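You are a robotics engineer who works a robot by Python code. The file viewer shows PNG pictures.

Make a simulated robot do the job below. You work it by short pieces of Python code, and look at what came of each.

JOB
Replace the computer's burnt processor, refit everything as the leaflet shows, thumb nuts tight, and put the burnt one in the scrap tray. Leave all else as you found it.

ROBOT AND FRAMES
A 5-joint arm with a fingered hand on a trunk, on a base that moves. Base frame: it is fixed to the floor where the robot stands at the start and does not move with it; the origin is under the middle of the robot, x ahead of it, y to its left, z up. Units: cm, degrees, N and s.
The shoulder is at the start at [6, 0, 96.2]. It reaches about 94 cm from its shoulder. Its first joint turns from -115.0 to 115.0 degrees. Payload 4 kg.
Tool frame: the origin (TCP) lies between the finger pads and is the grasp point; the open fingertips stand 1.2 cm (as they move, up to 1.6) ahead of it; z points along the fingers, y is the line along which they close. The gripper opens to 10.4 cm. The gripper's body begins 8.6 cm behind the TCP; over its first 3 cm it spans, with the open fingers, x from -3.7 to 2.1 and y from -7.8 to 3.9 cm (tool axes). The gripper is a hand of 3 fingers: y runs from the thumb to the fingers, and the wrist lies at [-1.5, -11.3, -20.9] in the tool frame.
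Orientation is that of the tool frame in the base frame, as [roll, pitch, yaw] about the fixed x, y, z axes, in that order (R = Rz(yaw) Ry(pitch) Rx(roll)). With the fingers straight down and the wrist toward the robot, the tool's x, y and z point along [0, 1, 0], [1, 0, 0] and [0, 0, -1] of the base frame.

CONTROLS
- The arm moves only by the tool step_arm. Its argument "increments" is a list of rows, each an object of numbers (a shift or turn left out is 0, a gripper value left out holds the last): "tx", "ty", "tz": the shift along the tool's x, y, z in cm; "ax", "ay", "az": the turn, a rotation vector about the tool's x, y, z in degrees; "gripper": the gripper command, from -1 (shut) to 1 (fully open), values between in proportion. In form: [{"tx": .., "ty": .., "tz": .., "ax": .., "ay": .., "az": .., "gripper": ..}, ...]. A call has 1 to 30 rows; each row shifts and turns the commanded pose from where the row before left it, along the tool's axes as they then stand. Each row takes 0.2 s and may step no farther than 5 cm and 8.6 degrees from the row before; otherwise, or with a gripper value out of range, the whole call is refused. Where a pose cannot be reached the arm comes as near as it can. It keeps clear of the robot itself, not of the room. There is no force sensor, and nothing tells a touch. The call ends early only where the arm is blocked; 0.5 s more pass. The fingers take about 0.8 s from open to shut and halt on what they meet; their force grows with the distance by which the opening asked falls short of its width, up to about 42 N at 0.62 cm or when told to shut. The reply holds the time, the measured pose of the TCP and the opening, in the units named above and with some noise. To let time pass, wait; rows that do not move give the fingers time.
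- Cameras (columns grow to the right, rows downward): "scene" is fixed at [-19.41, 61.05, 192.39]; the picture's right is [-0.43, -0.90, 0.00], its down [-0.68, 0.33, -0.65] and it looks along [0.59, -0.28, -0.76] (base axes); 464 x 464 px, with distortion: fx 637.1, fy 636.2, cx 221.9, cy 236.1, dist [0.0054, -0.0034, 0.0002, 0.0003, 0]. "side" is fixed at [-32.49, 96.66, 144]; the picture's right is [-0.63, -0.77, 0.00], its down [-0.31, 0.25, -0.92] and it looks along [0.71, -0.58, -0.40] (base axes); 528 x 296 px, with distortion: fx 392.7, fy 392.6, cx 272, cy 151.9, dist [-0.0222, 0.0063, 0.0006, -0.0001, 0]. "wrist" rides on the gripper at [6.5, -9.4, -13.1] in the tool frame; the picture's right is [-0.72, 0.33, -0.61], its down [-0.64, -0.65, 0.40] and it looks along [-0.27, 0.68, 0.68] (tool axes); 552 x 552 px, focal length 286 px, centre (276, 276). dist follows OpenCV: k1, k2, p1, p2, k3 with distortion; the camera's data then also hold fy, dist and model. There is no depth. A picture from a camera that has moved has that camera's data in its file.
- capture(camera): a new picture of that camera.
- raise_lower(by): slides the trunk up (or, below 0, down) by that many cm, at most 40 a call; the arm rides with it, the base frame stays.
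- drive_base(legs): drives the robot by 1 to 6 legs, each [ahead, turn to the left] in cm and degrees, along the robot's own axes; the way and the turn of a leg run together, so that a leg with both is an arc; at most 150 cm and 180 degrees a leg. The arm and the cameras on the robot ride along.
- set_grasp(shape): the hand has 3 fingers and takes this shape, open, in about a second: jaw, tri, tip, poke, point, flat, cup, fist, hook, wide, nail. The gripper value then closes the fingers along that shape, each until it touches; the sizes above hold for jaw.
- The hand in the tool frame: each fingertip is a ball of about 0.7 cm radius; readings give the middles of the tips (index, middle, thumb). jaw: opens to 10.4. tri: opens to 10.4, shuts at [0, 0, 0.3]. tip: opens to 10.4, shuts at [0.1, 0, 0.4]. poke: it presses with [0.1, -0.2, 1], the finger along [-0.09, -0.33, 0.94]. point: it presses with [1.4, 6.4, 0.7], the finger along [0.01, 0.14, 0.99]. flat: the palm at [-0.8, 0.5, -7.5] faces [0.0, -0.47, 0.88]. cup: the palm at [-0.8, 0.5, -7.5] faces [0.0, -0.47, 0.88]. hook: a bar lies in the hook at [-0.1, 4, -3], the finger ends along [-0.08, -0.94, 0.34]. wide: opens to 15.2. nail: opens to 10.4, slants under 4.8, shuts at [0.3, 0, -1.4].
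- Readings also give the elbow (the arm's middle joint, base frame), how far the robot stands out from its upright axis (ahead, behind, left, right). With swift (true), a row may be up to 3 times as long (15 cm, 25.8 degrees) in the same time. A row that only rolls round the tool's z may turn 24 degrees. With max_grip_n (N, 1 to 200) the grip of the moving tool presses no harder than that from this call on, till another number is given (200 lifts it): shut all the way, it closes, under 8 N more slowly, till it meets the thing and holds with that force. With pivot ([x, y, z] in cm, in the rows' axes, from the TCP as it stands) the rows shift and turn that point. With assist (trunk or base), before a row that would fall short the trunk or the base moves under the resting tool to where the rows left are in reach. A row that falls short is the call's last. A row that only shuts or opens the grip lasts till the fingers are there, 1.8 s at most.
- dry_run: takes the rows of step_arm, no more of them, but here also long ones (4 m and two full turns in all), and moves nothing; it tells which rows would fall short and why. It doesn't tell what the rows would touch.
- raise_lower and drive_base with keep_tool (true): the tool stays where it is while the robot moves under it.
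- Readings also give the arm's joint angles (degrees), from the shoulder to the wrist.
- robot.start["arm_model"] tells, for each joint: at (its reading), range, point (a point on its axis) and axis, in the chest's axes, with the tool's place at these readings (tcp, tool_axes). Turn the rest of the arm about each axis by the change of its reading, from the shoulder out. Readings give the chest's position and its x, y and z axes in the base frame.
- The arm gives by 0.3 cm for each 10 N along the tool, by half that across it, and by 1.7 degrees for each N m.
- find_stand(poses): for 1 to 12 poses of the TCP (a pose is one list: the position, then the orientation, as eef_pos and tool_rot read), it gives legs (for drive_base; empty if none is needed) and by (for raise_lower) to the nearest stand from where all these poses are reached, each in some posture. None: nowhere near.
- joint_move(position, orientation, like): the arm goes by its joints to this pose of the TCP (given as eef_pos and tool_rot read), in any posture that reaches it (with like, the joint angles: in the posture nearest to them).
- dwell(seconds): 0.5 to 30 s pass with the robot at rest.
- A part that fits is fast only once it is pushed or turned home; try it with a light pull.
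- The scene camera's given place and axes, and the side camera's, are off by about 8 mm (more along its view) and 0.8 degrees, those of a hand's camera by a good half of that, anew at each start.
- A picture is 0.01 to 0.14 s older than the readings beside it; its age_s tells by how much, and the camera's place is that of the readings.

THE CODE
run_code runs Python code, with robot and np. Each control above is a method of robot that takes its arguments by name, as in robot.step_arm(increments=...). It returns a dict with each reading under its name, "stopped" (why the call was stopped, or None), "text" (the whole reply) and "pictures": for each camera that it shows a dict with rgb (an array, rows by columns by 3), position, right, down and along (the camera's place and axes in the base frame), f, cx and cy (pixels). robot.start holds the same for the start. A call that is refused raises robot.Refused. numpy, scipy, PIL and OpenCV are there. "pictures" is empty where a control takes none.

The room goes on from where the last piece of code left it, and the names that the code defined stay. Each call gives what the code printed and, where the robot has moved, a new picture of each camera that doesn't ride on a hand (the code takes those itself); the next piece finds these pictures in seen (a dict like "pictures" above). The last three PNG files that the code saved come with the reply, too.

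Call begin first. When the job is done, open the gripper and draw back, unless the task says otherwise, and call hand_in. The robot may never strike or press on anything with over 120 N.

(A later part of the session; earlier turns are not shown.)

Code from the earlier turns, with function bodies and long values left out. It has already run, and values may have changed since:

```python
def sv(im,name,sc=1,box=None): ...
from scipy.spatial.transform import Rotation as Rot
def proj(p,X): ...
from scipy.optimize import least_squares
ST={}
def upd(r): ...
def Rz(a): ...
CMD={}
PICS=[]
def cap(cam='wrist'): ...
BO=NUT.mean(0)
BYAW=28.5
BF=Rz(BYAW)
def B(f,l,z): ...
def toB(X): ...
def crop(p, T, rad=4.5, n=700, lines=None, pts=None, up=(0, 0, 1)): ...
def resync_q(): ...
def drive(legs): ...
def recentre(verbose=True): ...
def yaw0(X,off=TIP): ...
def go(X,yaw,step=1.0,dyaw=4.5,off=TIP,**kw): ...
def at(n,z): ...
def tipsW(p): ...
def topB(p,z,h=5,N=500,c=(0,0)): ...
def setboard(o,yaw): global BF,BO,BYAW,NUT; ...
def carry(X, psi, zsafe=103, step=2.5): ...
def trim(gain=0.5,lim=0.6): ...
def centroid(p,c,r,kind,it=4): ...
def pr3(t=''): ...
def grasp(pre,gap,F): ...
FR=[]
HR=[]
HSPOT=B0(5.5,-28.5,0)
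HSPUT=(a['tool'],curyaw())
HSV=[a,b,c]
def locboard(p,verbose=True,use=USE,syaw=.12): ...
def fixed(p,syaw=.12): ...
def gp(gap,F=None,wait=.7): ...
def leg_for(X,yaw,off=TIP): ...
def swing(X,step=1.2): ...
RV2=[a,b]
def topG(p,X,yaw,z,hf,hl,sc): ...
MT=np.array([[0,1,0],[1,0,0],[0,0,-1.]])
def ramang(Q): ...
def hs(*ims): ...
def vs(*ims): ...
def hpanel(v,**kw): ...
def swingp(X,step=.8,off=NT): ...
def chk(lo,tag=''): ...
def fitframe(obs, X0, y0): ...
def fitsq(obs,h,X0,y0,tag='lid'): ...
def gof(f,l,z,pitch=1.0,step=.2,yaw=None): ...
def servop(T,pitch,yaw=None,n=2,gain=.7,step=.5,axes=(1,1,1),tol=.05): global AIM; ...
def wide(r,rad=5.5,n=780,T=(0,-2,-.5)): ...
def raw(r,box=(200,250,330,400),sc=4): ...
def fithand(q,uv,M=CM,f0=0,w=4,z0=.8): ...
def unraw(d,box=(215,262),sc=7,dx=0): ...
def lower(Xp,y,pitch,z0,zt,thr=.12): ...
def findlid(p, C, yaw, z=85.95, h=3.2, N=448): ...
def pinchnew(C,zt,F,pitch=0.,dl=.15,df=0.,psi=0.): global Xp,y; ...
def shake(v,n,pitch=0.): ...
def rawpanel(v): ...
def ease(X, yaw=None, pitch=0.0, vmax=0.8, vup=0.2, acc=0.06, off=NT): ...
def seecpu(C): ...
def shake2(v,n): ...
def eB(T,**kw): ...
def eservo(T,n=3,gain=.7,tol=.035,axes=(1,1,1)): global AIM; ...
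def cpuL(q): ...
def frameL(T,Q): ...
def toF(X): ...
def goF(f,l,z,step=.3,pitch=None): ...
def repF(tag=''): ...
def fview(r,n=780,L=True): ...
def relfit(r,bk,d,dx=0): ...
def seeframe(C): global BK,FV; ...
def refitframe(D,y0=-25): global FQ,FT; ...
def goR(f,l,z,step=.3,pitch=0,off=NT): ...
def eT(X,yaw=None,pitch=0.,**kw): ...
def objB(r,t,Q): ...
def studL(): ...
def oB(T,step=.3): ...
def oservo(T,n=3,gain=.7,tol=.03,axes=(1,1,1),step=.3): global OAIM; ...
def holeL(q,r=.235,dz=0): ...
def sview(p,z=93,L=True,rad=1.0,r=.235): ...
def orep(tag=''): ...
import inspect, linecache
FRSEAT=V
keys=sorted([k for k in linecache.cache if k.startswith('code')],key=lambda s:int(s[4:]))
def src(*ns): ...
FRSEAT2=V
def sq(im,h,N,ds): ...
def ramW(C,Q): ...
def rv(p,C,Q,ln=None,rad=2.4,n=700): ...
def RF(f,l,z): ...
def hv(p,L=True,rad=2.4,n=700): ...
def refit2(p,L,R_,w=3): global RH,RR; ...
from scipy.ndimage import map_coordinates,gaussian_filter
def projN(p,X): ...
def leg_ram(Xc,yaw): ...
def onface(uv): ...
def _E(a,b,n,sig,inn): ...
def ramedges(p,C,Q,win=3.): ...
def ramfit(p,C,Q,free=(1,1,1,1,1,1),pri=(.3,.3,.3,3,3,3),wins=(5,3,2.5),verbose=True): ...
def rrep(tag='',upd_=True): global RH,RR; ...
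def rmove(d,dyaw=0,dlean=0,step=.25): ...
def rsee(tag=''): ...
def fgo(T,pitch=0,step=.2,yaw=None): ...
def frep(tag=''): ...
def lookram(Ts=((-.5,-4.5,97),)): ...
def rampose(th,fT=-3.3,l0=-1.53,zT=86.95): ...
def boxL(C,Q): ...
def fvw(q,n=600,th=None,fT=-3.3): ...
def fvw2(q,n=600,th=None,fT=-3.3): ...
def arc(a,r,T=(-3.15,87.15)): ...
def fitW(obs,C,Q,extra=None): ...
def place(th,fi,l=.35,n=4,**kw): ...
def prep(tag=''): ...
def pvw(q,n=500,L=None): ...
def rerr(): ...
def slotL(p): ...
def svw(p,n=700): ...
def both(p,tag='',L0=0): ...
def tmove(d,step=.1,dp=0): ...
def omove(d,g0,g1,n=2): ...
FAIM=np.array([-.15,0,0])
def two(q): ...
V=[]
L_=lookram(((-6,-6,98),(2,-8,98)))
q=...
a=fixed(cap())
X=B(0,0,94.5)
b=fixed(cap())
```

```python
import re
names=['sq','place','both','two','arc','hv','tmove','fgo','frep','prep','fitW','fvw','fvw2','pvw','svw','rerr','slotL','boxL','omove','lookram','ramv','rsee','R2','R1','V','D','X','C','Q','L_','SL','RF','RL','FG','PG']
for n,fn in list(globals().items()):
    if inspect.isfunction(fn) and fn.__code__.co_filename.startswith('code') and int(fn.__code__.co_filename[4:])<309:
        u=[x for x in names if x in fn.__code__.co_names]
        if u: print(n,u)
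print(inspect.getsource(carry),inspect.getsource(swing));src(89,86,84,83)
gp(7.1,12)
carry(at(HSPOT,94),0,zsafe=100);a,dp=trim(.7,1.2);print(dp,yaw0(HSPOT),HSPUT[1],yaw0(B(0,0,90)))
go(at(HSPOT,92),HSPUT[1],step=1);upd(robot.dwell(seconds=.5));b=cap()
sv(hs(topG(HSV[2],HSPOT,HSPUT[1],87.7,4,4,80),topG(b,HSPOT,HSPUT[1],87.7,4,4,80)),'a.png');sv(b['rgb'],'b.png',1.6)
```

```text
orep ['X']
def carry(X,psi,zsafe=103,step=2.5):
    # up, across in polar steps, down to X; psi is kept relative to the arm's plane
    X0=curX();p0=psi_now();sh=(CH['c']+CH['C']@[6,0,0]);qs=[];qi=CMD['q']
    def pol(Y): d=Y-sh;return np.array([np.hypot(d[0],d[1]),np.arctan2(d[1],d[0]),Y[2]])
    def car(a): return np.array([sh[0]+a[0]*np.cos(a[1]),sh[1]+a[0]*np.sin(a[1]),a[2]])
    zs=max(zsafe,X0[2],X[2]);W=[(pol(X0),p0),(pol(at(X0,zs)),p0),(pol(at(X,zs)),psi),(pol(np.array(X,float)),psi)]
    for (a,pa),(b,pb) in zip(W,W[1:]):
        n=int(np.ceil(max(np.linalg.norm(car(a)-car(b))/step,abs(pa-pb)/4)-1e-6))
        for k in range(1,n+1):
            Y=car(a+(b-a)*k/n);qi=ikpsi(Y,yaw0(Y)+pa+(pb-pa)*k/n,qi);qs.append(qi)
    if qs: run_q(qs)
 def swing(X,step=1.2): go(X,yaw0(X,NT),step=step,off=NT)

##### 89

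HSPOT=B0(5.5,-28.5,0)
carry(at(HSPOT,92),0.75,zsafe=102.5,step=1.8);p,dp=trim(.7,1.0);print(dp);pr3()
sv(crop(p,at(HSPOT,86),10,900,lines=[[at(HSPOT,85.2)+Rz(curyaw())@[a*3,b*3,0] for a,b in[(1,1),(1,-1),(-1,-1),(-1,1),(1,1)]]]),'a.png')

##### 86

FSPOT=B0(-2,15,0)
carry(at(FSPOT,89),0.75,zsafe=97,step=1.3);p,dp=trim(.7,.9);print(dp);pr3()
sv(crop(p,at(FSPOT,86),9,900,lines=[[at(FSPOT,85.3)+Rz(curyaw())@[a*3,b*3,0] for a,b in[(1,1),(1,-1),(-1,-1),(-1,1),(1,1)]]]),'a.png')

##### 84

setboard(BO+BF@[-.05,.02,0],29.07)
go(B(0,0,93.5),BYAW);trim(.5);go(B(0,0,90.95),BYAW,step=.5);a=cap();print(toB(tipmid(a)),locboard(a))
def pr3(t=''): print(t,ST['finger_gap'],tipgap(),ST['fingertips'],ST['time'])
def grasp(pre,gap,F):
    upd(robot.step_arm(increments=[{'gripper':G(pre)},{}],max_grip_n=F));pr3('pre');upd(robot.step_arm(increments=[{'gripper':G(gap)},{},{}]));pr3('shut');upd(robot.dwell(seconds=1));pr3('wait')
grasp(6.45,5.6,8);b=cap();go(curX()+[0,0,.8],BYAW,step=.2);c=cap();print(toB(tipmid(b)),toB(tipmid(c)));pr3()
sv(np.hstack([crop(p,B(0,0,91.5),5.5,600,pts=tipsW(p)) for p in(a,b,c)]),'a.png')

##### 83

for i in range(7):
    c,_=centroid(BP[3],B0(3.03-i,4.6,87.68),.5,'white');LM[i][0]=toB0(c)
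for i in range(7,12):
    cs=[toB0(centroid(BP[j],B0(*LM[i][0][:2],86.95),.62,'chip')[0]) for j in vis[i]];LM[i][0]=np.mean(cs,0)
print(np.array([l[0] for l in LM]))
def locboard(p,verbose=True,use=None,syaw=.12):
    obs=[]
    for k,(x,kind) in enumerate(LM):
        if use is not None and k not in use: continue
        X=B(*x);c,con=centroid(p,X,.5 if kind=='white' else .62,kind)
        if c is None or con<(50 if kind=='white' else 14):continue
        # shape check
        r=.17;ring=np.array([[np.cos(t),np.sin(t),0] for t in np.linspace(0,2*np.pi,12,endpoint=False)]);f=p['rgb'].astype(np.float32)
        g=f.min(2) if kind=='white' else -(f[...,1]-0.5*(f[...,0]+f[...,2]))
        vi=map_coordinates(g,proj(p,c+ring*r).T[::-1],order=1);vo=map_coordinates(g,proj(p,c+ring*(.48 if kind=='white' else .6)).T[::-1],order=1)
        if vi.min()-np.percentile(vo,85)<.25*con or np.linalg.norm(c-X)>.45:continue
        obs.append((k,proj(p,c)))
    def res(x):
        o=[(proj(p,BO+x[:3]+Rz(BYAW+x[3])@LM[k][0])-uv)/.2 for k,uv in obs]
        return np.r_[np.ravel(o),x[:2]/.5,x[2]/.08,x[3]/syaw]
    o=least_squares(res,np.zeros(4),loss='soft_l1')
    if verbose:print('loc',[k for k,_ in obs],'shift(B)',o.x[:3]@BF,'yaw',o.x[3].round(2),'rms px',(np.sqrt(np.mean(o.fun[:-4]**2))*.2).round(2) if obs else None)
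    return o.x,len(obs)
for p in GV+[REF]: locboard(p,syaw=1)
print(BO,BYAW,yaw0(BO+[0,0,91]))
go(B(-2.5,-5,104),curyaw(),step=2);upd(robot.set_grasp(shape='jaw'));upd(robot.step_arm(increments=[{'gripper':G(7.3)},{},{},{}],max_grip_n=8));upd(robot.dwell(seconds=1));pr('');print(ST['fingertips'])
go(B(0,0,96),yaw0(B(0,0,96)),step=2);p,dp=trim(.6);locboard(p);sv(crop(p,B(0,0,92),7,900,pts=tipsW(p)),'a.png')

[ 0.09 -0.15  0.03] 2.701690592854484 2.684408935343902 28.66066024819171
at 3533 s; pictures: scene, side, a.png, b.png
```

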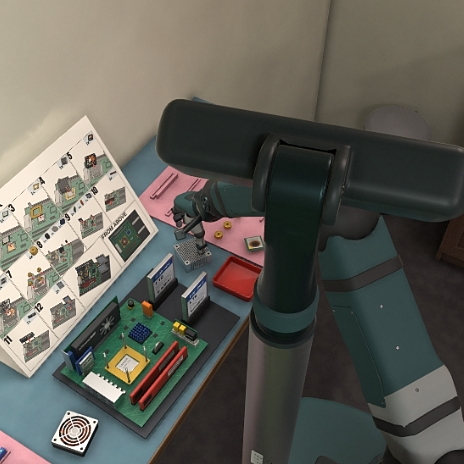

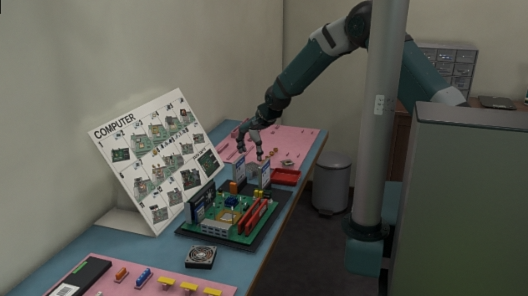

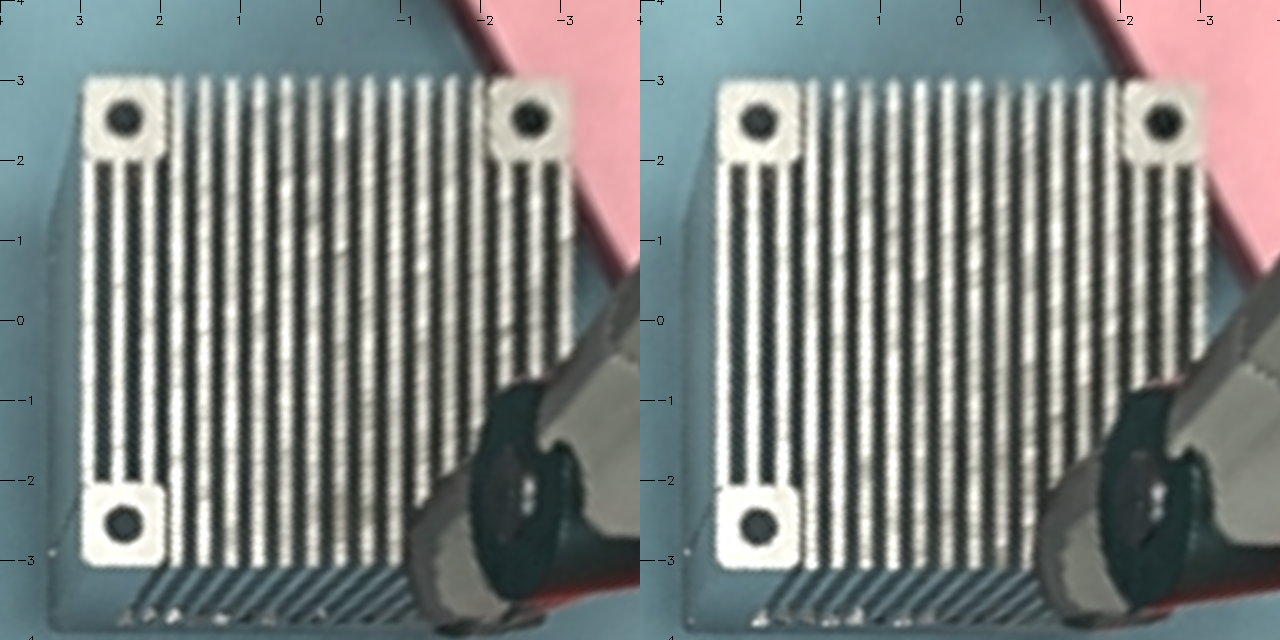

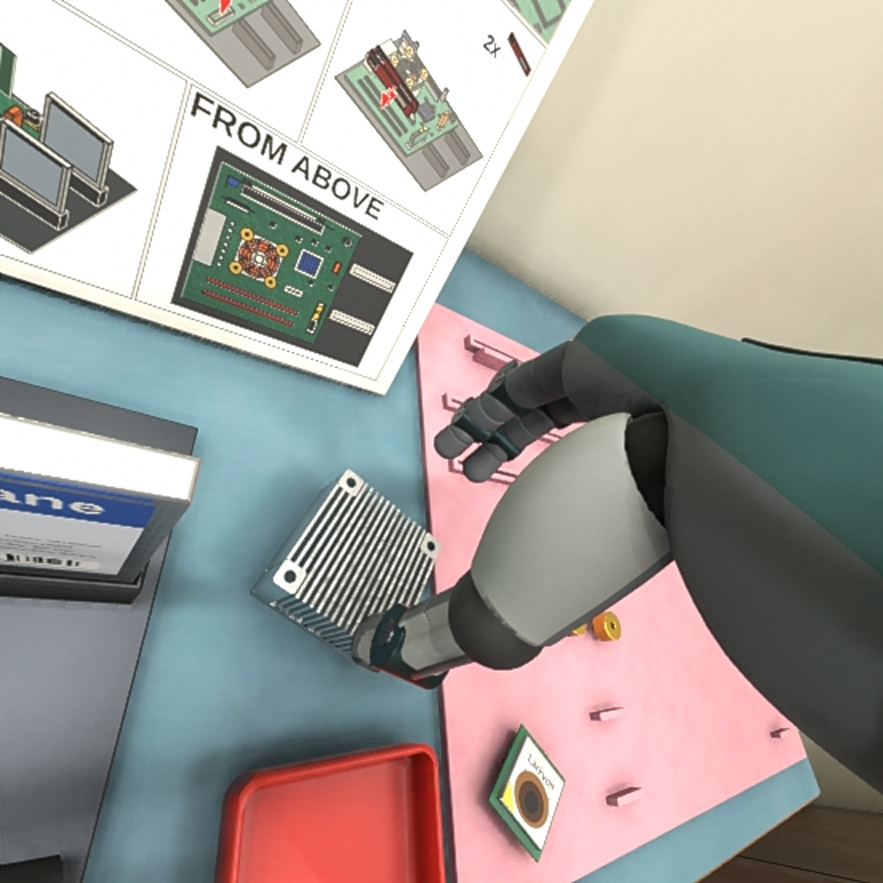

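```python
yH=HSPUT[1];HX=HSPOT+Rz(yH)@[-.05,-.03,0]
go(at(HX,88.6),yH,step=.7);trim(.5);go(at(HX,86.85),yH,step=.35);upd(robot.dwell(seconds=.5));a=cap();print([Rz(-yH)@(t-HX) for t in tipsW(a)])
grasp(6.4,5.2,12);b=cap()
eT(at(HX,88.3),yH,vup=.25);upd(robot.dwell(seconds=2));c=cap();pr3()
BOXH=(150,230,370,440)
sv(hs(*[raw(p,BOXH,3.2) for p in(HR[-1],c)]),'a.png')
```

```text
[array([ 4.29,  0.64, 86.9 ]), array([ 4.33, -1.1 , 86.92]), array([-4.38, -0.02, 86.97])]
pre 6.48 6.48 [[0.55, 3.91, 0.37], [-1.06, 3.87, 0.44], [0.02, -3.97, 0.3]] 3537.2
shut 5.43 5.55 [[0.64, 3.36, 0.4], [-1.19, 3.34, 0.36], [0.0, -3.59, 0.34]] 3538.4
wait 5.43 5.55 [[0.64, 3.36, 0.4], [-1.19, 3.34, 0.36], [0.0, -3.59, 0.34]] 3539.4
 5.39 5.6 [[0.64, 3.32, 0.38], [-1.19, 3.34, 0.36], [0.02, -3.68, 0.27]] 3543.2
at 3543 s; pictures: scene, side, a.png
```

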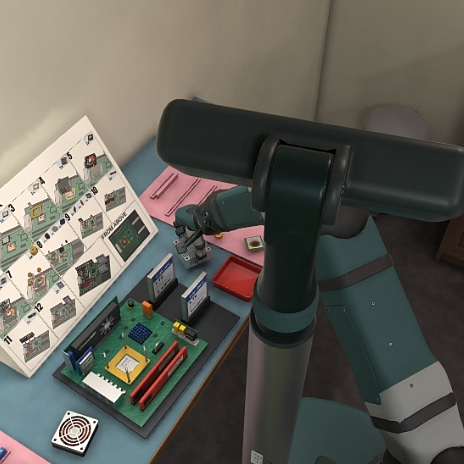

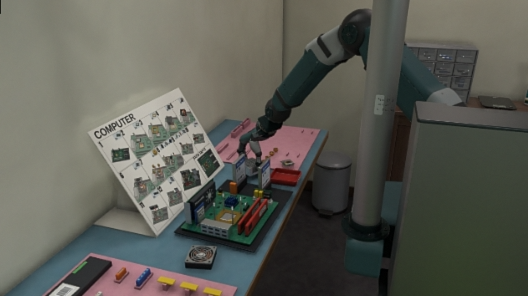

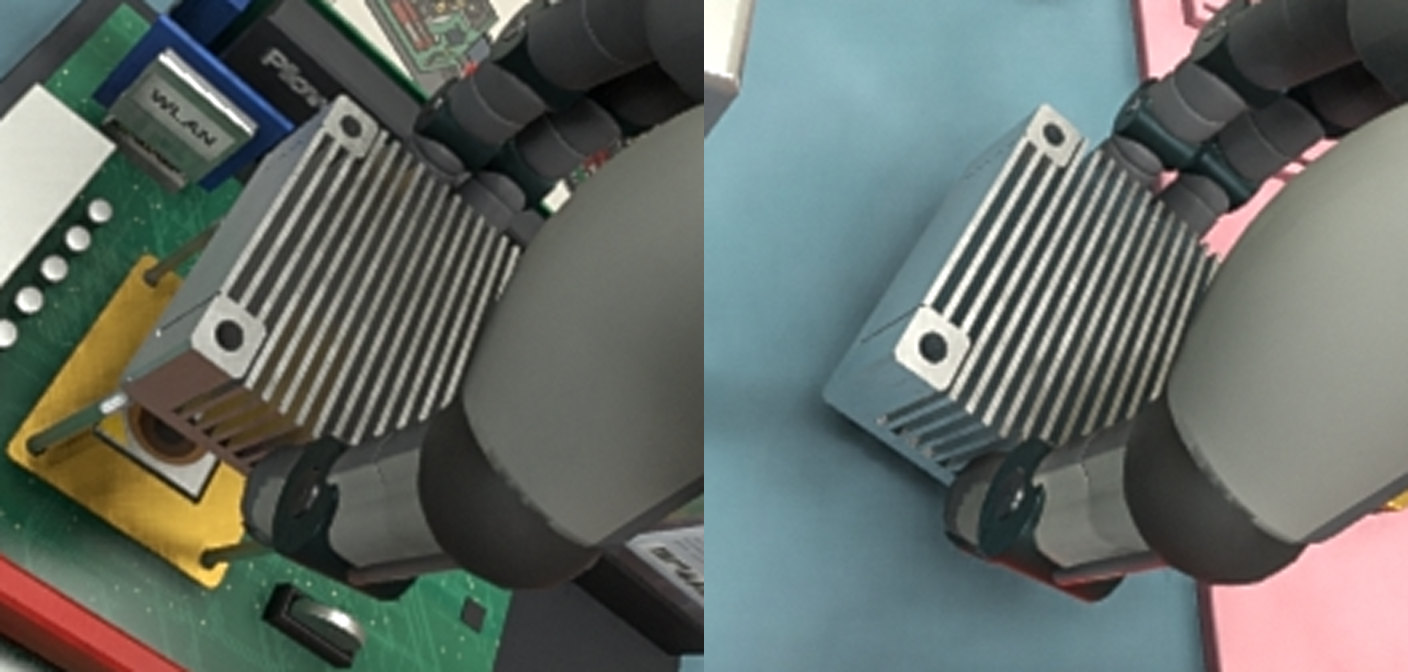

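```python
eT(at(HX,93),yH,vup=.7)
carry(B(0,0,98),0,zsafe=102,step=1.5);pr3()
go(B(0,0,96.3),BYAW,step=.5);p,dp=trim(.7,1);print(dp);upd(robot.dwell(seconds=.5));p=cap();print(locboard(p,False))
BOXH=(170,245,330,400)
sv(hs(*[raw(r,BOXH,4.6) for r in(HR[2],p)]),'a.png');print(toB(HR[2]['tool'][0]))
```

```text
5.36 5.61 [[0.64, 3.32, 0.38], [-1.19, 3.34, 0.36], [0.02, -3.69, 0.34]] 3552.5
[0.06 0.07 0.18]
(array([-0.27, -0.23,  0.06,  0.55]), 8)
[-0.03  0.01 93.17]
at 3554 s; pictures: scene, side, a.png
```

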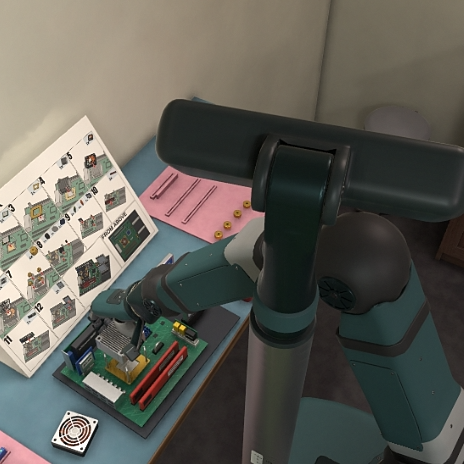

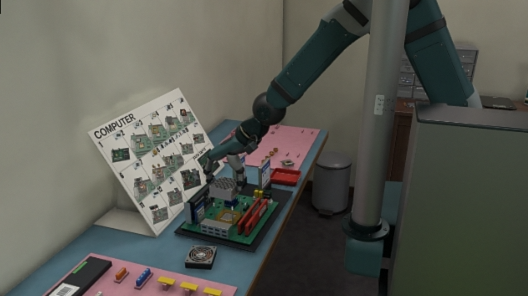

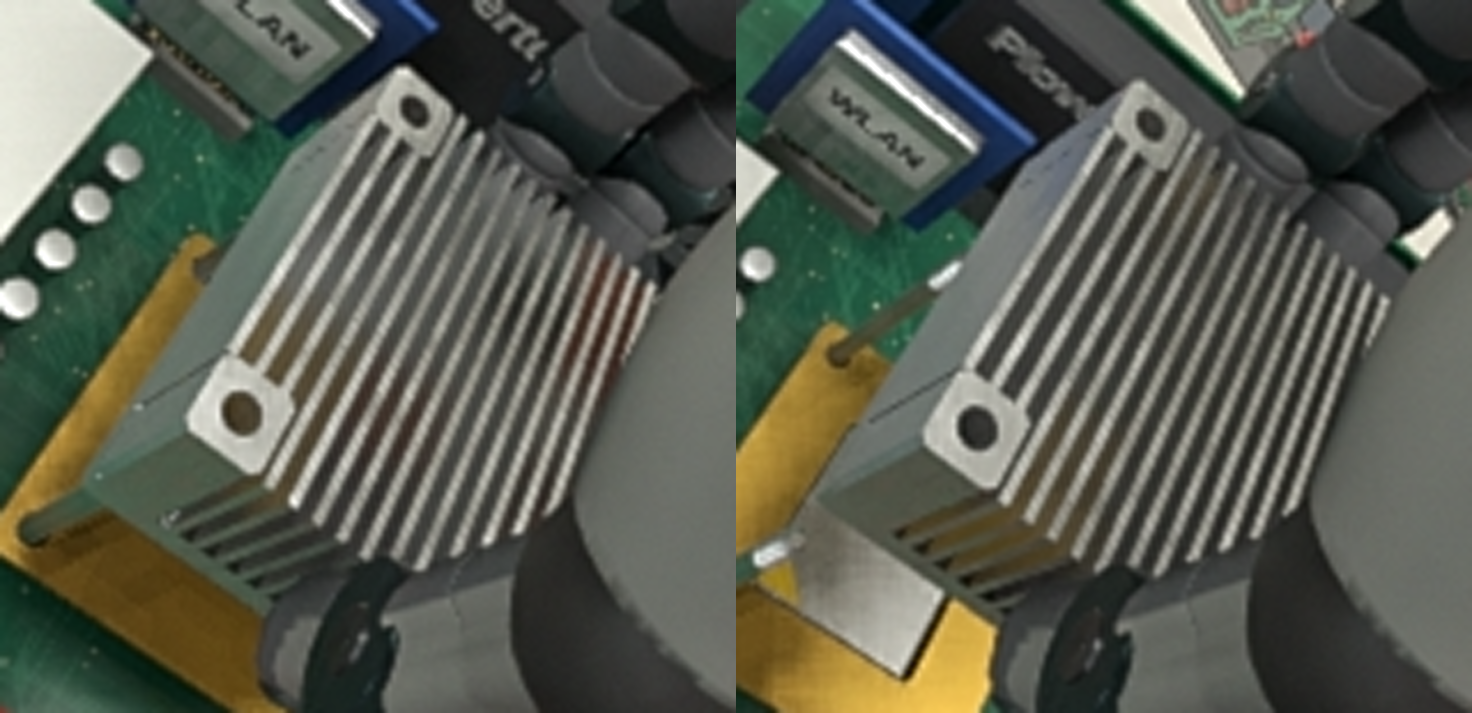

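```python
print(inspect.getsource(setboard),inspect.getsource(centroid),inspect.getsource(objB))
for r in PICS[-14:]:
    x,n=locboard(r,False,syaw=1);print(toB(r['tool'][0]).round(1),x[:3]@BF,x[3].round(2),n)
def darkc(r,uv,rad=6):
    g=r['rgb'].astype(float).mean(2);c=np.array(uv,float)
    for k in range(4):
        yy,xx=np.mgrid[int(c[1])-9:int(c[1])+10,int(c[0])-9:int(c[0])+10];m=np.hypot(xx-c[0],yy-c[1])<rad;v=g[yy,xx]
        hi=np.percentile(v[m],90);lo=np.percentile(v[m],10);w=np.clip((hi-.3*(hi-lo)-v)/(.4*(hi-lo)),0,1)*m;c=np.array([(w*xx).sum(),(w*yy).sum()])/w.sum()
    return c
def holes2(r,u0,rads=(5.2,6.5)): return [darkc(r,u,rd) for u,rd in zip(u0,rads)]
u0=list(unraw(dict(a=(413,110),b=(242,412)),BOXH,4.6).values())
def levelfit(q,us):
    def res(v): return np.concatenate([proj(q,B(*v[:3])+Rz(BYAW+v[3])@np.array(s))-u for s,u in zip(([2.5,2.5,0],[-2.5,2.5,0]),us)])
    return least_squares(res,[0,0,toB(q['tool'][0])[2]+.5,0]).x
for r in HR:
    us=holes2(r,u0);q=fixed(r,1);print('ref',toB(q['tool'][0]),levelfit(q,us),np.round(us,2).ravel())
us=holes2(p,[u+[0,3] for u in u0]);q=fixed(p,1);print('now',toB(q['tool'][0]),levelfit(q,us),np.round(us,2).ravel())
```

```text
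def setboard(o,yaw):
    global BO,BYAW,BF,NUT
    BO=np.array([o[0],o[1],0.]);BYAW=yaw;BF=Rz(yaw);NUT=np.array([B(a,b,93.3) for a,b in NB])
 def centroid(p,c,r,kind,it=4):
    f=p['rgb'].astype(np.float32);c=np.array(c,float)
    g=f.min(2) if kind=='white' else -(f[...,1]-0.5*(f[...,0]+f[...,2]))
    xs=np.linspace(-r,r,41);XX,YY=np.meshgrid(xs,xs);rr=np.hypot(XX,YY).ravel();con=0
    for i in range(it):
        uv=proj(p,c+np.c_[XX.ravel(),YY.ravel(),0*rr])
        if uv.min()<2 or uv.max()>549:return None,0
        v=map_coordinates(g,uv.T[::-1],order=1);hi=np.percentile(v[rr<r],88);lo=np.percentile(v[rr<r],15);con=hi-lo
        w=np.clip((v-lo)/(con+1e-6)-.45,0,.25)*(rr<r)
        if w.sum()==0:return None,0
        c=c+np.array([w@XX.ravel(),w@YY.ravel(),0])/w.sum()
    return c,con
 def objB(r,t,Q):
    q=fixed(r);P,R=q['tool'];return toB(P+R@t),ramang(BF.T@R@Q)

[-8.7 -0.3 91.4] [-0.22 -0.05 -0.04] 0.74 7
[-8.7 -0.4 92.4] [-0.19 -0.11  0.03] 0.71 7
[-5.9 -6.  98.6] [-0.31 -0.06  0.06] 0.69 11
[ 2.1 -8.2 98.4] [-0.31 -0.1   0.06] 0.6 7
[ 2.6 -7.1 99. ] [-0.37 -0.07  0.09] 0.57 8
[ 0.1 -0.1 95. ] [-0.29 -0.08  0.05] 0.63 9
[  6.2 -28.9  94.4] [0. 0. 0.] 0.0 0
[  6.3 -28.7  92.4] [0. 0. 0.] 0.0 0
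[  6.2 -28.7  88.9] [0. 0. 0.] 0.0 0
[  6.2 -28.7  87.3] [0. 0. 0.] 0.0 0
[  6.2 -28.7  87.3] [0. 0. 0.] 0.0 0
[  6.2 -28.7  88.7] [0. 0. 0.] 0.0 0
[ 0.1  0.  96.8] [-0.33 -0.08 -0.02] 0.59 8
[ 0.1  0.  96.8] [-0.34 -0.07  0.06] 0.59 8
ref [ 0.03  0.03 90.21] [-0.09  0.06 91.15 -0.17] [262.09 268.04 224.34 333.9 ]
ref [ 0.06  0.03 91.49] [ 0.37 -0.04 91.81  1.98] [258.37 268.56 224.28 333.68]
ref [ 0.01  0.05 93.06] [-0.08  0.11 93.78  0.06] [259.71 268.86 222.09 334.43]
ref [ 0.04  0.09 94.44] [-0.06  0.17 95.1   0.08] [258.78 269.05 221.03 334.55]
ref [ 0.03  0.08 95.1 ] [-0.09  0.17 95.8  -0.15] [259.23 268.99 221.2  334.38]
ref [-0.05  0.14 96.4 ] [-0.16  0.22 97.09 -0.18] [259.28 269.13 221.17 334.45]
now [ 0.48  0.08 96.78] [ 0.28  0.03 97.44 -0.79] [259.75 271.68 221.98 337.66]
at 3554 s; pictures: none, as the robot has not moved
```

```python
HRq=[fixed(r,1) for r in HR];HRB=[(toB(q['tool'][0]),BF.T@q['tool'][1]) for q in HRq]
FRq=[fixed(r,1) for r in FR];FRB=[(toB(q['tool'][0]),BF.T@q['tool'][1]) for q in FRq]
# in-hand pose of the reference (top centre), from the level fit on the studs
us=holes2(HR[3],u0);v=levelfit(HRq[3],us);P,R=HRq[3]['tool'];HT0=R.T@(B(*v[:3])-P);HQ0=R.T@Rz(BYAW+v[3]);print(v,HT0,ramang(MT.T@HQ0))
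def photofit(ref,t0,Q0,r,t,Q,S,sig=(1.5,.8)):
    def samp(pic,t,Q,g): P,R=pic['tool'];return map_coordinates(g,proj(pic,P+(t+S@Q.T)@R.T).T[::-1],order=1)
    v=np.zeros(6);pose=lambda v:(t+Q@v[:3],Q@Rot.from_euler('yxz',v[3:],degrees=True).as_matrix())
    for s in sig:
        def hp(pic):
            g=pic['rgb'].astype(float).min(2);a=gaussian_filter(g,s)-gaussian_filter(g,4*s+1);return a/(np.sqrt(gaussian_filter(a*a,6))+3)
        a=samp(ref,t0,Q0,hp(ref));g=hp(r)
        o=least_squares(lambda v:np.r_[(samp(r,*pose(v),g)-a)*.3,v/[1,1,1,10,10,10]],v,loss='soft_l1',f_scale=.2,x_scale=[.05,.05,.05,1,1,1],diff_step=None);v=o.x
    photofit.cc=np.corrcoef(a,samp(r,*pose(v),g))[0,1];return pose(v)
g1_,g2_=np.meshgrid(np.arange(-3,3.01,.08),np.arange(-.6,3.01,.06));HSS=np.c_[g1_.ravel(),g2_.ravel(),0*g1_.ravel()]
HSS=np.vstack([HSS,[[f,l,0] for f in np.arange(.5,3.01,.08) for l in np.arange(-1.7,-.6,.06)]])
for r,nm in[(HR[2],'HR2'),(HR[4],'HR4'),(HR[5],'HR5')]:
    t,Q=photofit(HR[3],HT0,HQ0,r,HT0,HQ0,HSS);print(nm,MT.T@t,ramang(MT.T@Q),photofit.cc)
t,Q=photofit(HR[3],HT0,HQ0,p,HT0+MT@[-.1,-.12,0],HQ0,HSS);print('now',MT.T@t,ramang(MT.T@Q),photofit.cc)
OH,OQ=t,Q
x=np.mean([locboard(r,False,syaw=1)[0] for r in (PICS[-1],PICS[-2],PICS[-9],PICS[-10])],0);setboard(BO+x[:3],BYAW+x[3]);print(BO,BYAW,locboard(p,False),objB(p,OH,OQ))
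```

```text
[-0.06  0.17 95.1   0.08] [ 0.08 -0.1  -0.66] [-0.02  0.44 -0.01]
HR2 [-0.09  0.06  0.68] [-0.07  1.48  0.05] 0.9757554937975684
HR4 [-0.09  0.07  0.65] [-0.05  0.96 -0.15] 0.9877394892147443
HR5 [-0.1   0.06  0.65] [-0.03  0.94 -0.3 ] 0.9815987645580665
now [-0.14 -0.08  0.53] [-0.31  1.48  0.01] 0.9445205479607044
[40.85 50.69  0.  ] 29.667005708303783 (array([-0.01,  0.  ,  0.07, -0.  ]), 8) (array([ 0.34,  0.01, 97.3 ]), array([-0.38,  1.29, -0.56]))
at 3554 s; pictures: none, as the robot has not moved
```

```python
i_=[i for i,r in enumerate(PICS) if r is HR[0]][0]
for r,nm in[(PICS[i_-2],'seated open'),(PICS[i_-1],'seated shut'),(HSV[0],'bench put'),(a,'bench open'),(b,'bench shut'),(c,'lifted')]:
    best=None
    for d in ([0,0,0],[0,-.15,0],[0,.15,0],[0,0,.2],[.1,-.1,.2],[-.1,-.1,0]):
        t,Q=photofit(HR[3],HT0,HQ0,r,HT0+MT@np.array(d,float),HQ0,HSS[::3])
        if best is None or photofit.cc>best[0]:best=(photofit.cc,t,Q)
    cc,t,Q=best;print(nm,round(cc,3),MT.T@t,ramang(MT.T@Q),'world',ramang(r['tool'][1]@Q),(r['tool'][0]+r['tool'][1]@t)[2].round(2))
```

```text
seated open 0.889 [-0.14  0.08  0.73] [0.13 2.67 0.18] world [ 0.16  2.19 29.29] 90.46
seated shut 0.895 [-0.07  0.06  0.71] [-0.48  1.96  0.23] world [-0.49  1.49 29.34] 90.43
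bench put 0.951 [-0.17  0.07  0.62] [-0.44  1.47 -0.28] world [-0.41  0.98  2.5 ] 87.81
bench open 0.944 [-0.23 -0.    0.6 ] [ 0.06  2.04 -0.25] world [0.23 1.97 2.4 ] 87.88
bench shut 0.945 [-0.14 -0.02  0.57] [-0.16  1.45 -0.59] world [-0.    1.34  2.06] 87.82
lifted 0.94 [-0.17 -0.04  0.55] [-0.41  0.92  0.26] world [-0.2   0.82  2.92] 89.22
at 3554 s; pictures: none, as the robot has not moved
```

```python
d_=leg_for(B(0,0,90),BYAW);print(d_);drive([[d_,0]]);resync_q();recentre()
OY=BYAW;OP=0;OAIM=np.zeros(3)
def hrep(tag=''):
    global OH,OQ
    p=cap();t,Q=photofit(HR[3],HT0,HQ0,p,OH,OQ,HSS[::2],sig=(1.,.8))
    if photofit.cc>.8: OH,OQ=t,Q
    X,a=objB(p,OH,OQ);hrep.X=X;hrep.a=a;hrep.e=(p['tool'][0]-CMD['p'])@BF;print(tag,'obj',X,a,'err',hrep.e,ST['finger_gap'],'cc',round(photofit.cc,2),'inhand',MT.T@OH,locboard(p,False)[1]);return p
TG=np.array([-.05,.08])
oB([*TG,97]);trim(.6,1);p=hrep()
for z in(96.5,96.1,95.8):
    OAIM[:2]-=.7*(hrep.X[:2]-TG);OY-=.6*hrep.a[2];oB([*TG,z],.2);p=hrep(z)
def hsL(p,h=2.65):
    q=fixed(p);P,R=q['tool'];C=P+R@OH;out=[]
    for a_,b_ in[(1,1),(-1,1)]:
        out.append([C+BF@[a_*2.5-TG[0]+.23*np.cos(t),b_*2.5-TG[1]+.23*np.sin(t),-h] for t in np.linspace(0,2*np.pi,17)])
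    return out
q=fixed(p);sv(hs(crop(q,B(-2.5,2.5,93.3),2,600,lines=studL()+hsL(p)),crop(q,B(2.5,2.5,93.3),2,600,lines=studL()+hsL(p))),'a.png')
sv(hs(*[raw(r,(150,245,330,420),4) for r in(HR[4],p)]),'b.png')
```

```text
0.9504008581158301
stopped None chest [ -6.67  28.62 112.1 ] -55.58 shoulder B [-51.71  -1.64 112.1 ] err (array([ 0.13,  0.11, -0.21]), array([ 0.03, -0.07, -0.06]))
recentre [0.16 0.09 0.02] [ 0.05 -0.1   0.01] 0.008
 obj [-0.16  0.16 97.06] [-0.26  1.68  0.17] err [-0.04  0.03  0.05] 5.36 cc 0.95 inhand [-0.15 -0.07  0.53] 8
96.5 obj [ 0.05  0.18 96.5 ] [-0.31  1.7   0.16] err [-0.05  0.11 -0.04] 5.36 cc 0.95 inhand [-0.15 -0.07  0.53] 8
96.1 obj [-0.01  0.06 96.  ] [-0.22  1.9  -0.17] err [ 0.04  0.06 -0.06] 5.36 cc 0.95 inhand [-0.15 -0.07  0.53] 8
95.8 obj [-0.1   0.08 95.67] [-0.26  1.8  -0.16] err [ 0.04  0.03 -0.08] 5.36 cc 0.95 inhand [-0.14 -0.08  0.52] 8
at 3559 s; pictures: scene, side, a.png, b.png
```

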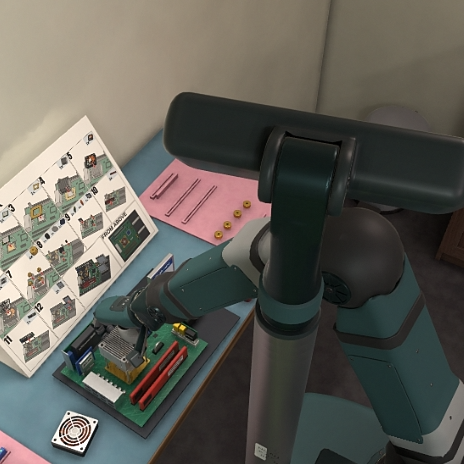

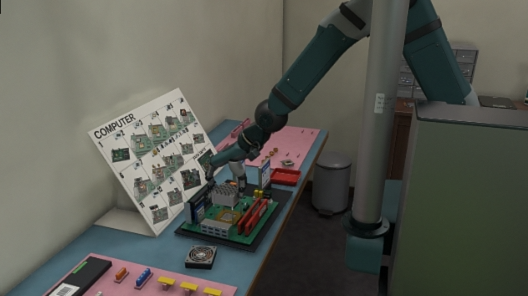

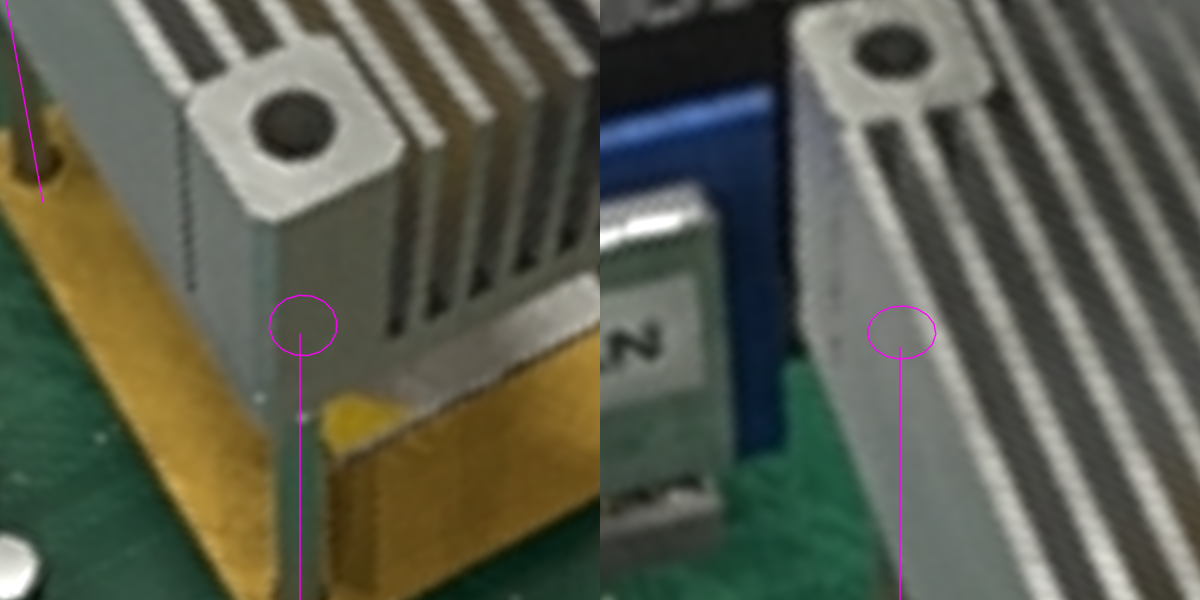

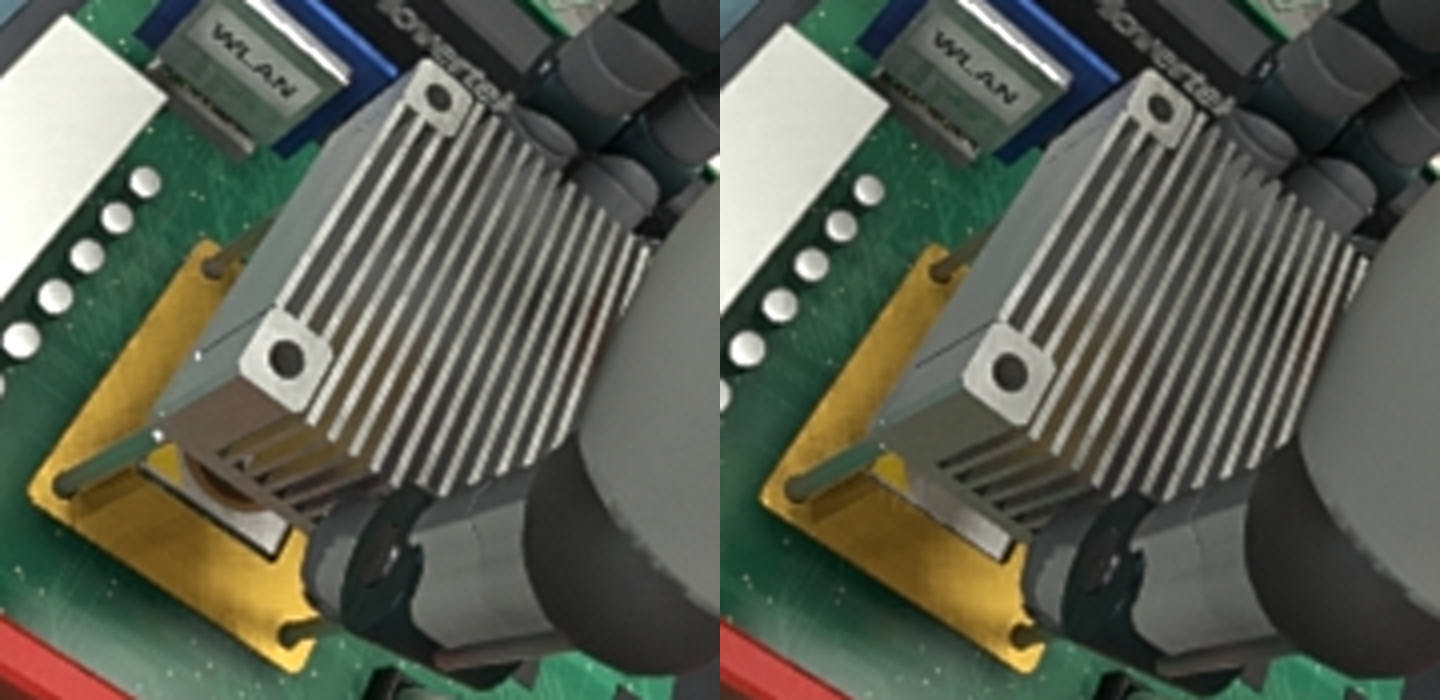

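```python
OAIM[0]+=.03
for z in(95.55,95.35,95.15,94.9,94.5):
    oB([*TG,z],.1);p=hrep(z)
    if hrep.e[2]>.2 or abs(hrep.a[0])>2 or abs(hrep.a[1]-1.7)>2:break
sv(hs(*[raw(r,(150,245,330,420),4) for r in(HR[3],p)]),'b.png')
```

```text
95.55 obj [-0.02  0.11 95.48] [-0.3   1.76 -0.14] err [ 0.04  0.08 -0.01] 5.36 cc 0.95 inhand [-0.14 -0.08  0.52] 8
95.35 obj [-0.01  0.07 95.37] [-0.27  1.32  0.37] err [0.04 0.09 0.04] 5.38 cc 0.96 inhand [-0.15 -0.08  0.54] 8
95.15 obj [-0.02  0.07 95.08] [-0.42  1.33  0.26] err [0.06 0.11 0.03] 5.37 cc 0.96 inhand [-0.14 -0.07  0.54] 8
94.9 obj [ 0.02  0.1  94.83] [-0.64  0.32  0.33] err [-0.05  0.04  0.  ] 5.37 cc 0.97 inhand [-0.1  -0.03  0.52] 8
94.5 obj [ 0.03  0.1  94.49] [-0.85  0.14  0.41] err [0.05 0.13 0.02] 5.37 cc 0.97 inhand [-0.08 -0.03  0.52] 8
at 3564 s; pictures: scene, side, b.png
```

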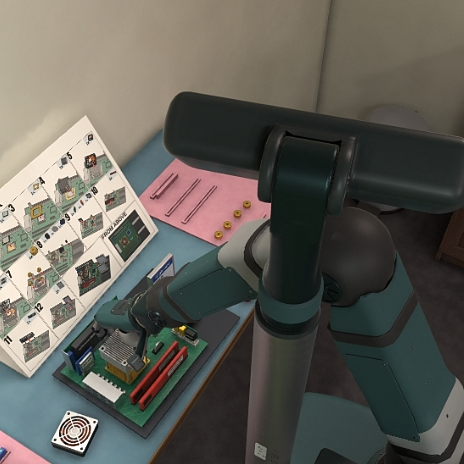

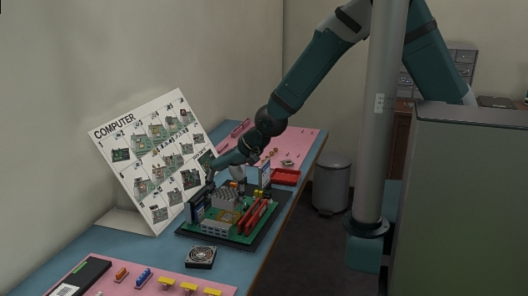

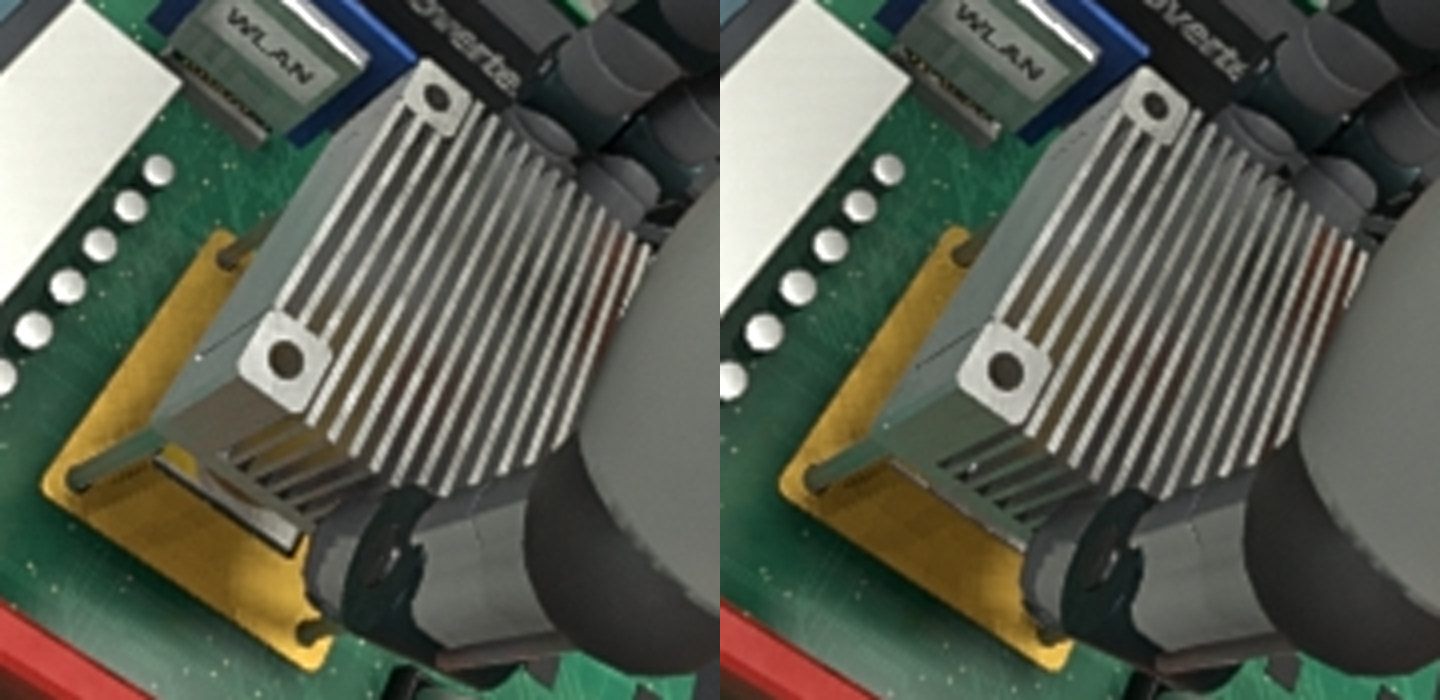

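```python
OAIM[1]-=.06;OAIM[0]-=.03
for z in(94,93.3,92.6,91.9,91.3,90.8,90.5,90.3,90.15):
    oB([*TG,z],.2);p=hrep(z)
    if hrep.e[2]>.2 or abs(hrep.a[0])>2.5 or abs(hrep.a[1]-1.3)>2.5:break
sv(hs(*[raw(r,(150,245,330,420),4) for r in(PICS[i_-1],p)]),'b.png')
```

```text
94 obj [ 0.    0.06 94.43] [-0.57  1.2   0.36] err [0.13 0.12 0.43] 5.38 cc 0.96 inhand [-0.11 -0.03  0.61] 8
at 3564 s; pictures: scene, side, b.png
```

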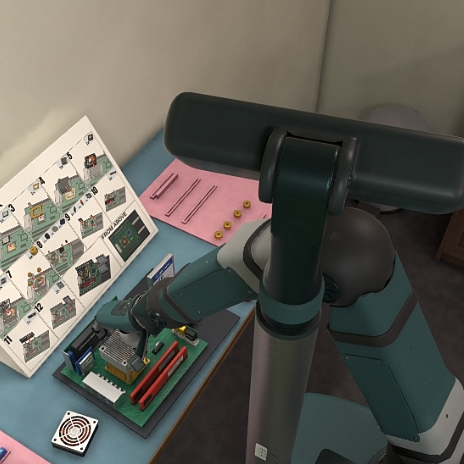

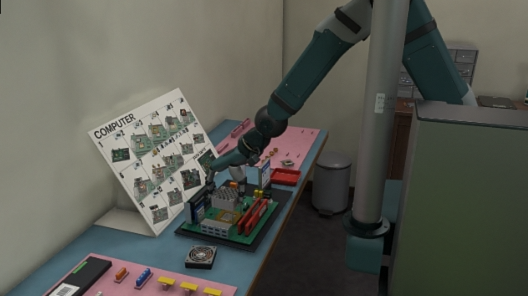

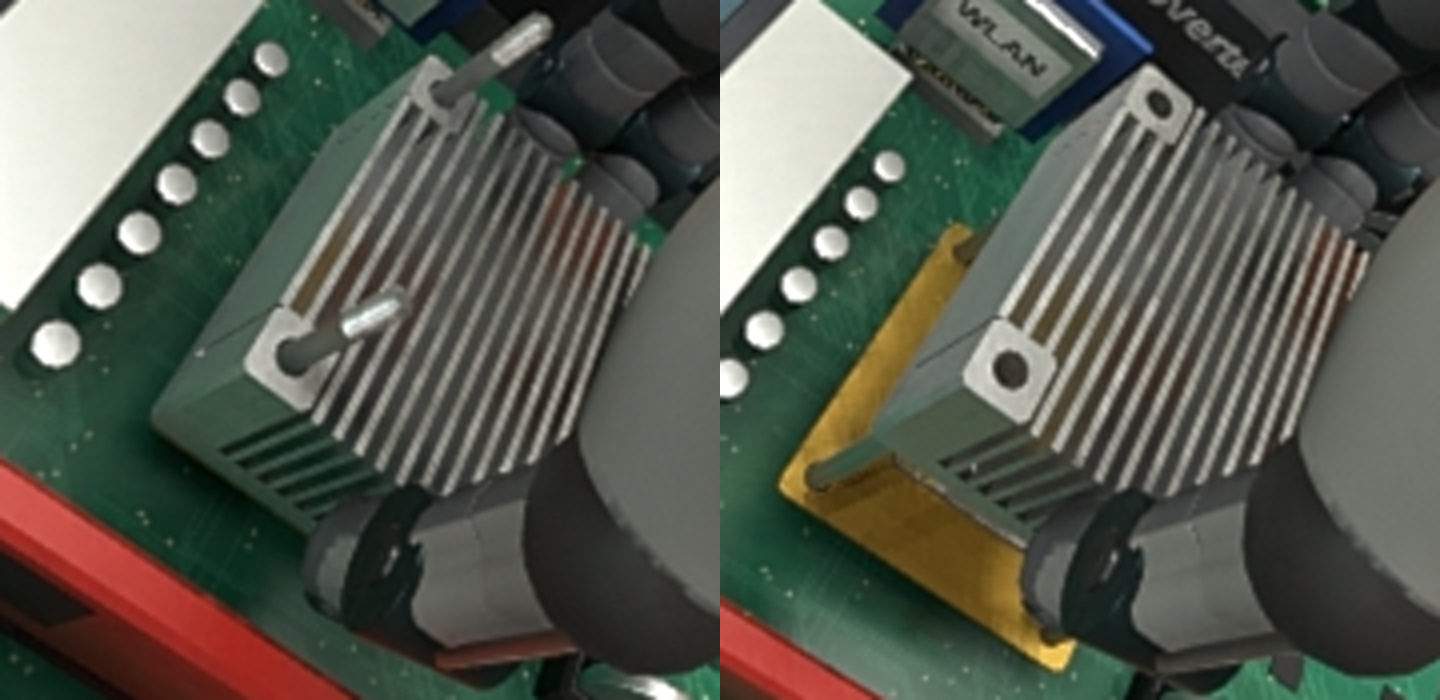

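```python
oB([*TG,94.25],.1);p=hrep('ease')
for d in [(.07,.08),(.12,0),(0,.13),(-.07,.05),(-.05,-.06),(.08,-.07)]:
    oB([TG[0]+d[0],TG[1]+d[1],94.2],.05);p=hrep(d)
    if hrep.e[2]<.1:break
sv(hs(crop(fixed(p),B(-2.5,2.5,92.3),2,600,lines=studL()),crop(fixed(p),B(-2.5,-2.5,91.3),3,600,lines=studL())),'a.png')
```

```text
ease obj [ 0.02  0.05 94.43] [-0.61  1.08  0.43] err [0.11 0.13 0.28] 5.38 cc 0.96 inhand [-0.09 -0.05  0.6 ] 8
(0.07, 0.08) obj [ 0.01  0.05 94.44] [-0.43  1.2   0.35] err [0.09 0.07 0.32] 5.38 cc 0.96 inhand [-0.1  -0.04  0.62] 8
(0.12, 0) obj [ 0.03 -0.01 93.99] [-0.7  -0.15  0.18] err [ 0.    0.03 -0.01] 5.39 cc 0.96 inhand [-0.12 -0.03  0.55] 8
at 3567 s; pictures: scene, side, a.png
```

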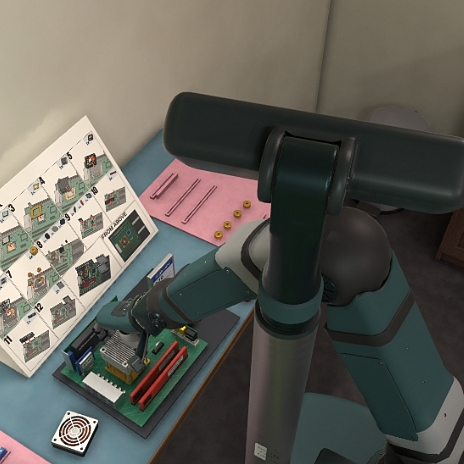

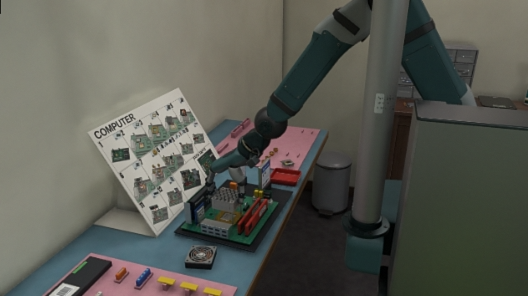

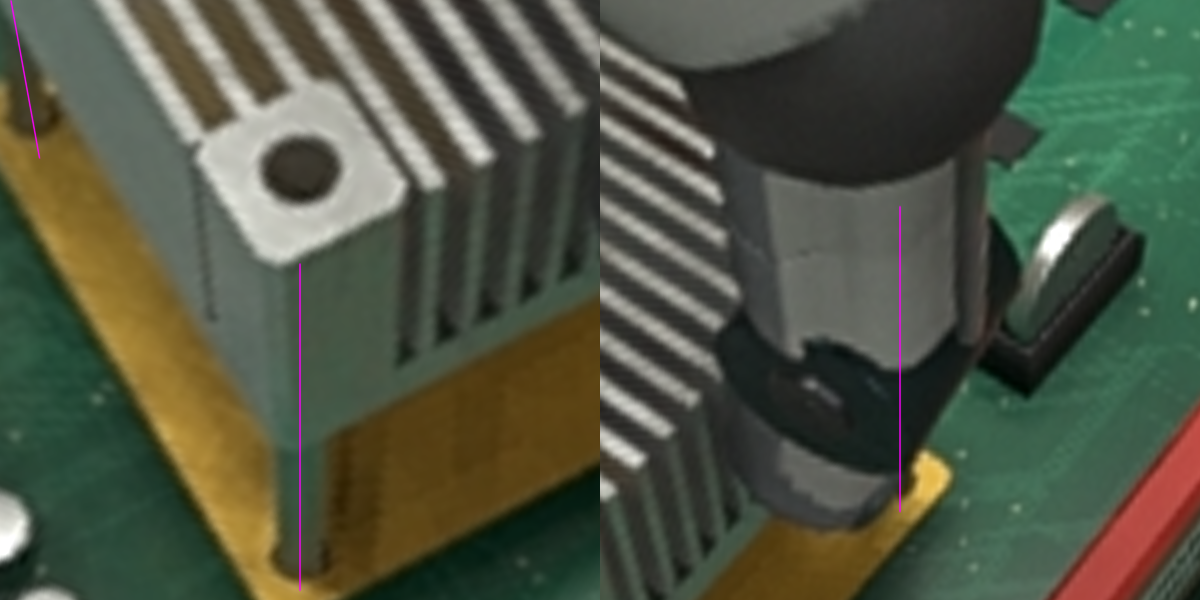

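```python
OAIM[0]+=.1
for z in(93.8,93.3,92.6,91.9,91.3,90.8,90.5,90.3,90.15):
    oB([*TG,z],.2);p=hrep(z)
    if hrep.e[2]>.2 or abs(hrep.a[0])>2.5 or abs(hrep.a[1]-1.)>2.5:break
sv(hs(*[raw(r,(150,245,330,420),4) for r in(PICS[i_-1],p)]),'b.png')
```

```text
93.8 obj [ 0.03 -0.04 93.78] [-0.61  0.09  0.17] err [-0.05  0.08  0.01] 5.39 cc 0.96 inhand [-0.08 -0.05  0.55] 8
93.3 obj [ 0.   -0.05 93.3 ] [-0.55  0.67  0.32] err [ 0. -0. -0.] 5.36 cc 0.96 inhand [-0.11 -0.03  0.57] 8
92.6 obj [ 0.02 -0.   92.5 ] [-0.79  0.46  0.35] err [0.02 0.09 0.  ] 5.36 cc 0.93 inhand [-0.12 -0.02  0.56] 8
91.9 obj [ 0.05 -0.02 91.79] [-0.77  0.33 -0.  ] err [ 0.02  0.02 -0.13] 5.38 cc 0.9 inhand [-0.12 -0.04  0.54] 8
91.3 obj [ 0.13 -0.02 91.15] [-0.82  0.44 -0.01] err [ 0.09  0.04 -0.03] 5.38 cc 0.91 inhand [-0.13 -0.04  0.54] 8
90.8 obj [ 0.05  0.03 90.73] [-0.42  0.63  0.22] err [ 0.08  0.08 -0.03] 5.38 cc 0.89 inhand [-0.14 -0.05  0.56] 8
90.5 obj [ 0.11  0.05 90.48] [-0.64  0.64  0.47] err [0.08 0.05 0.11] 5.37 cc 0.89 inhand [-0.14 -0.04  0.56] 8
90.3 obj [ 0.1  -0.02 90.27] [-1.01  1.14  0.17] err [-0.04  0.13  0.09] 5.39 cc 0.87 inhand [-0.11 -0.07  0.55] 8
90.15 obj [ 0.07  0.03 90.27] [-0.81  1.12  0.31] err [0.02 0.1  0.19] 5.36 cc 0.87 inhand [-0.11 -0.07  0.59] 8
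at 3575 s; pictures: scene, side, b.png
```

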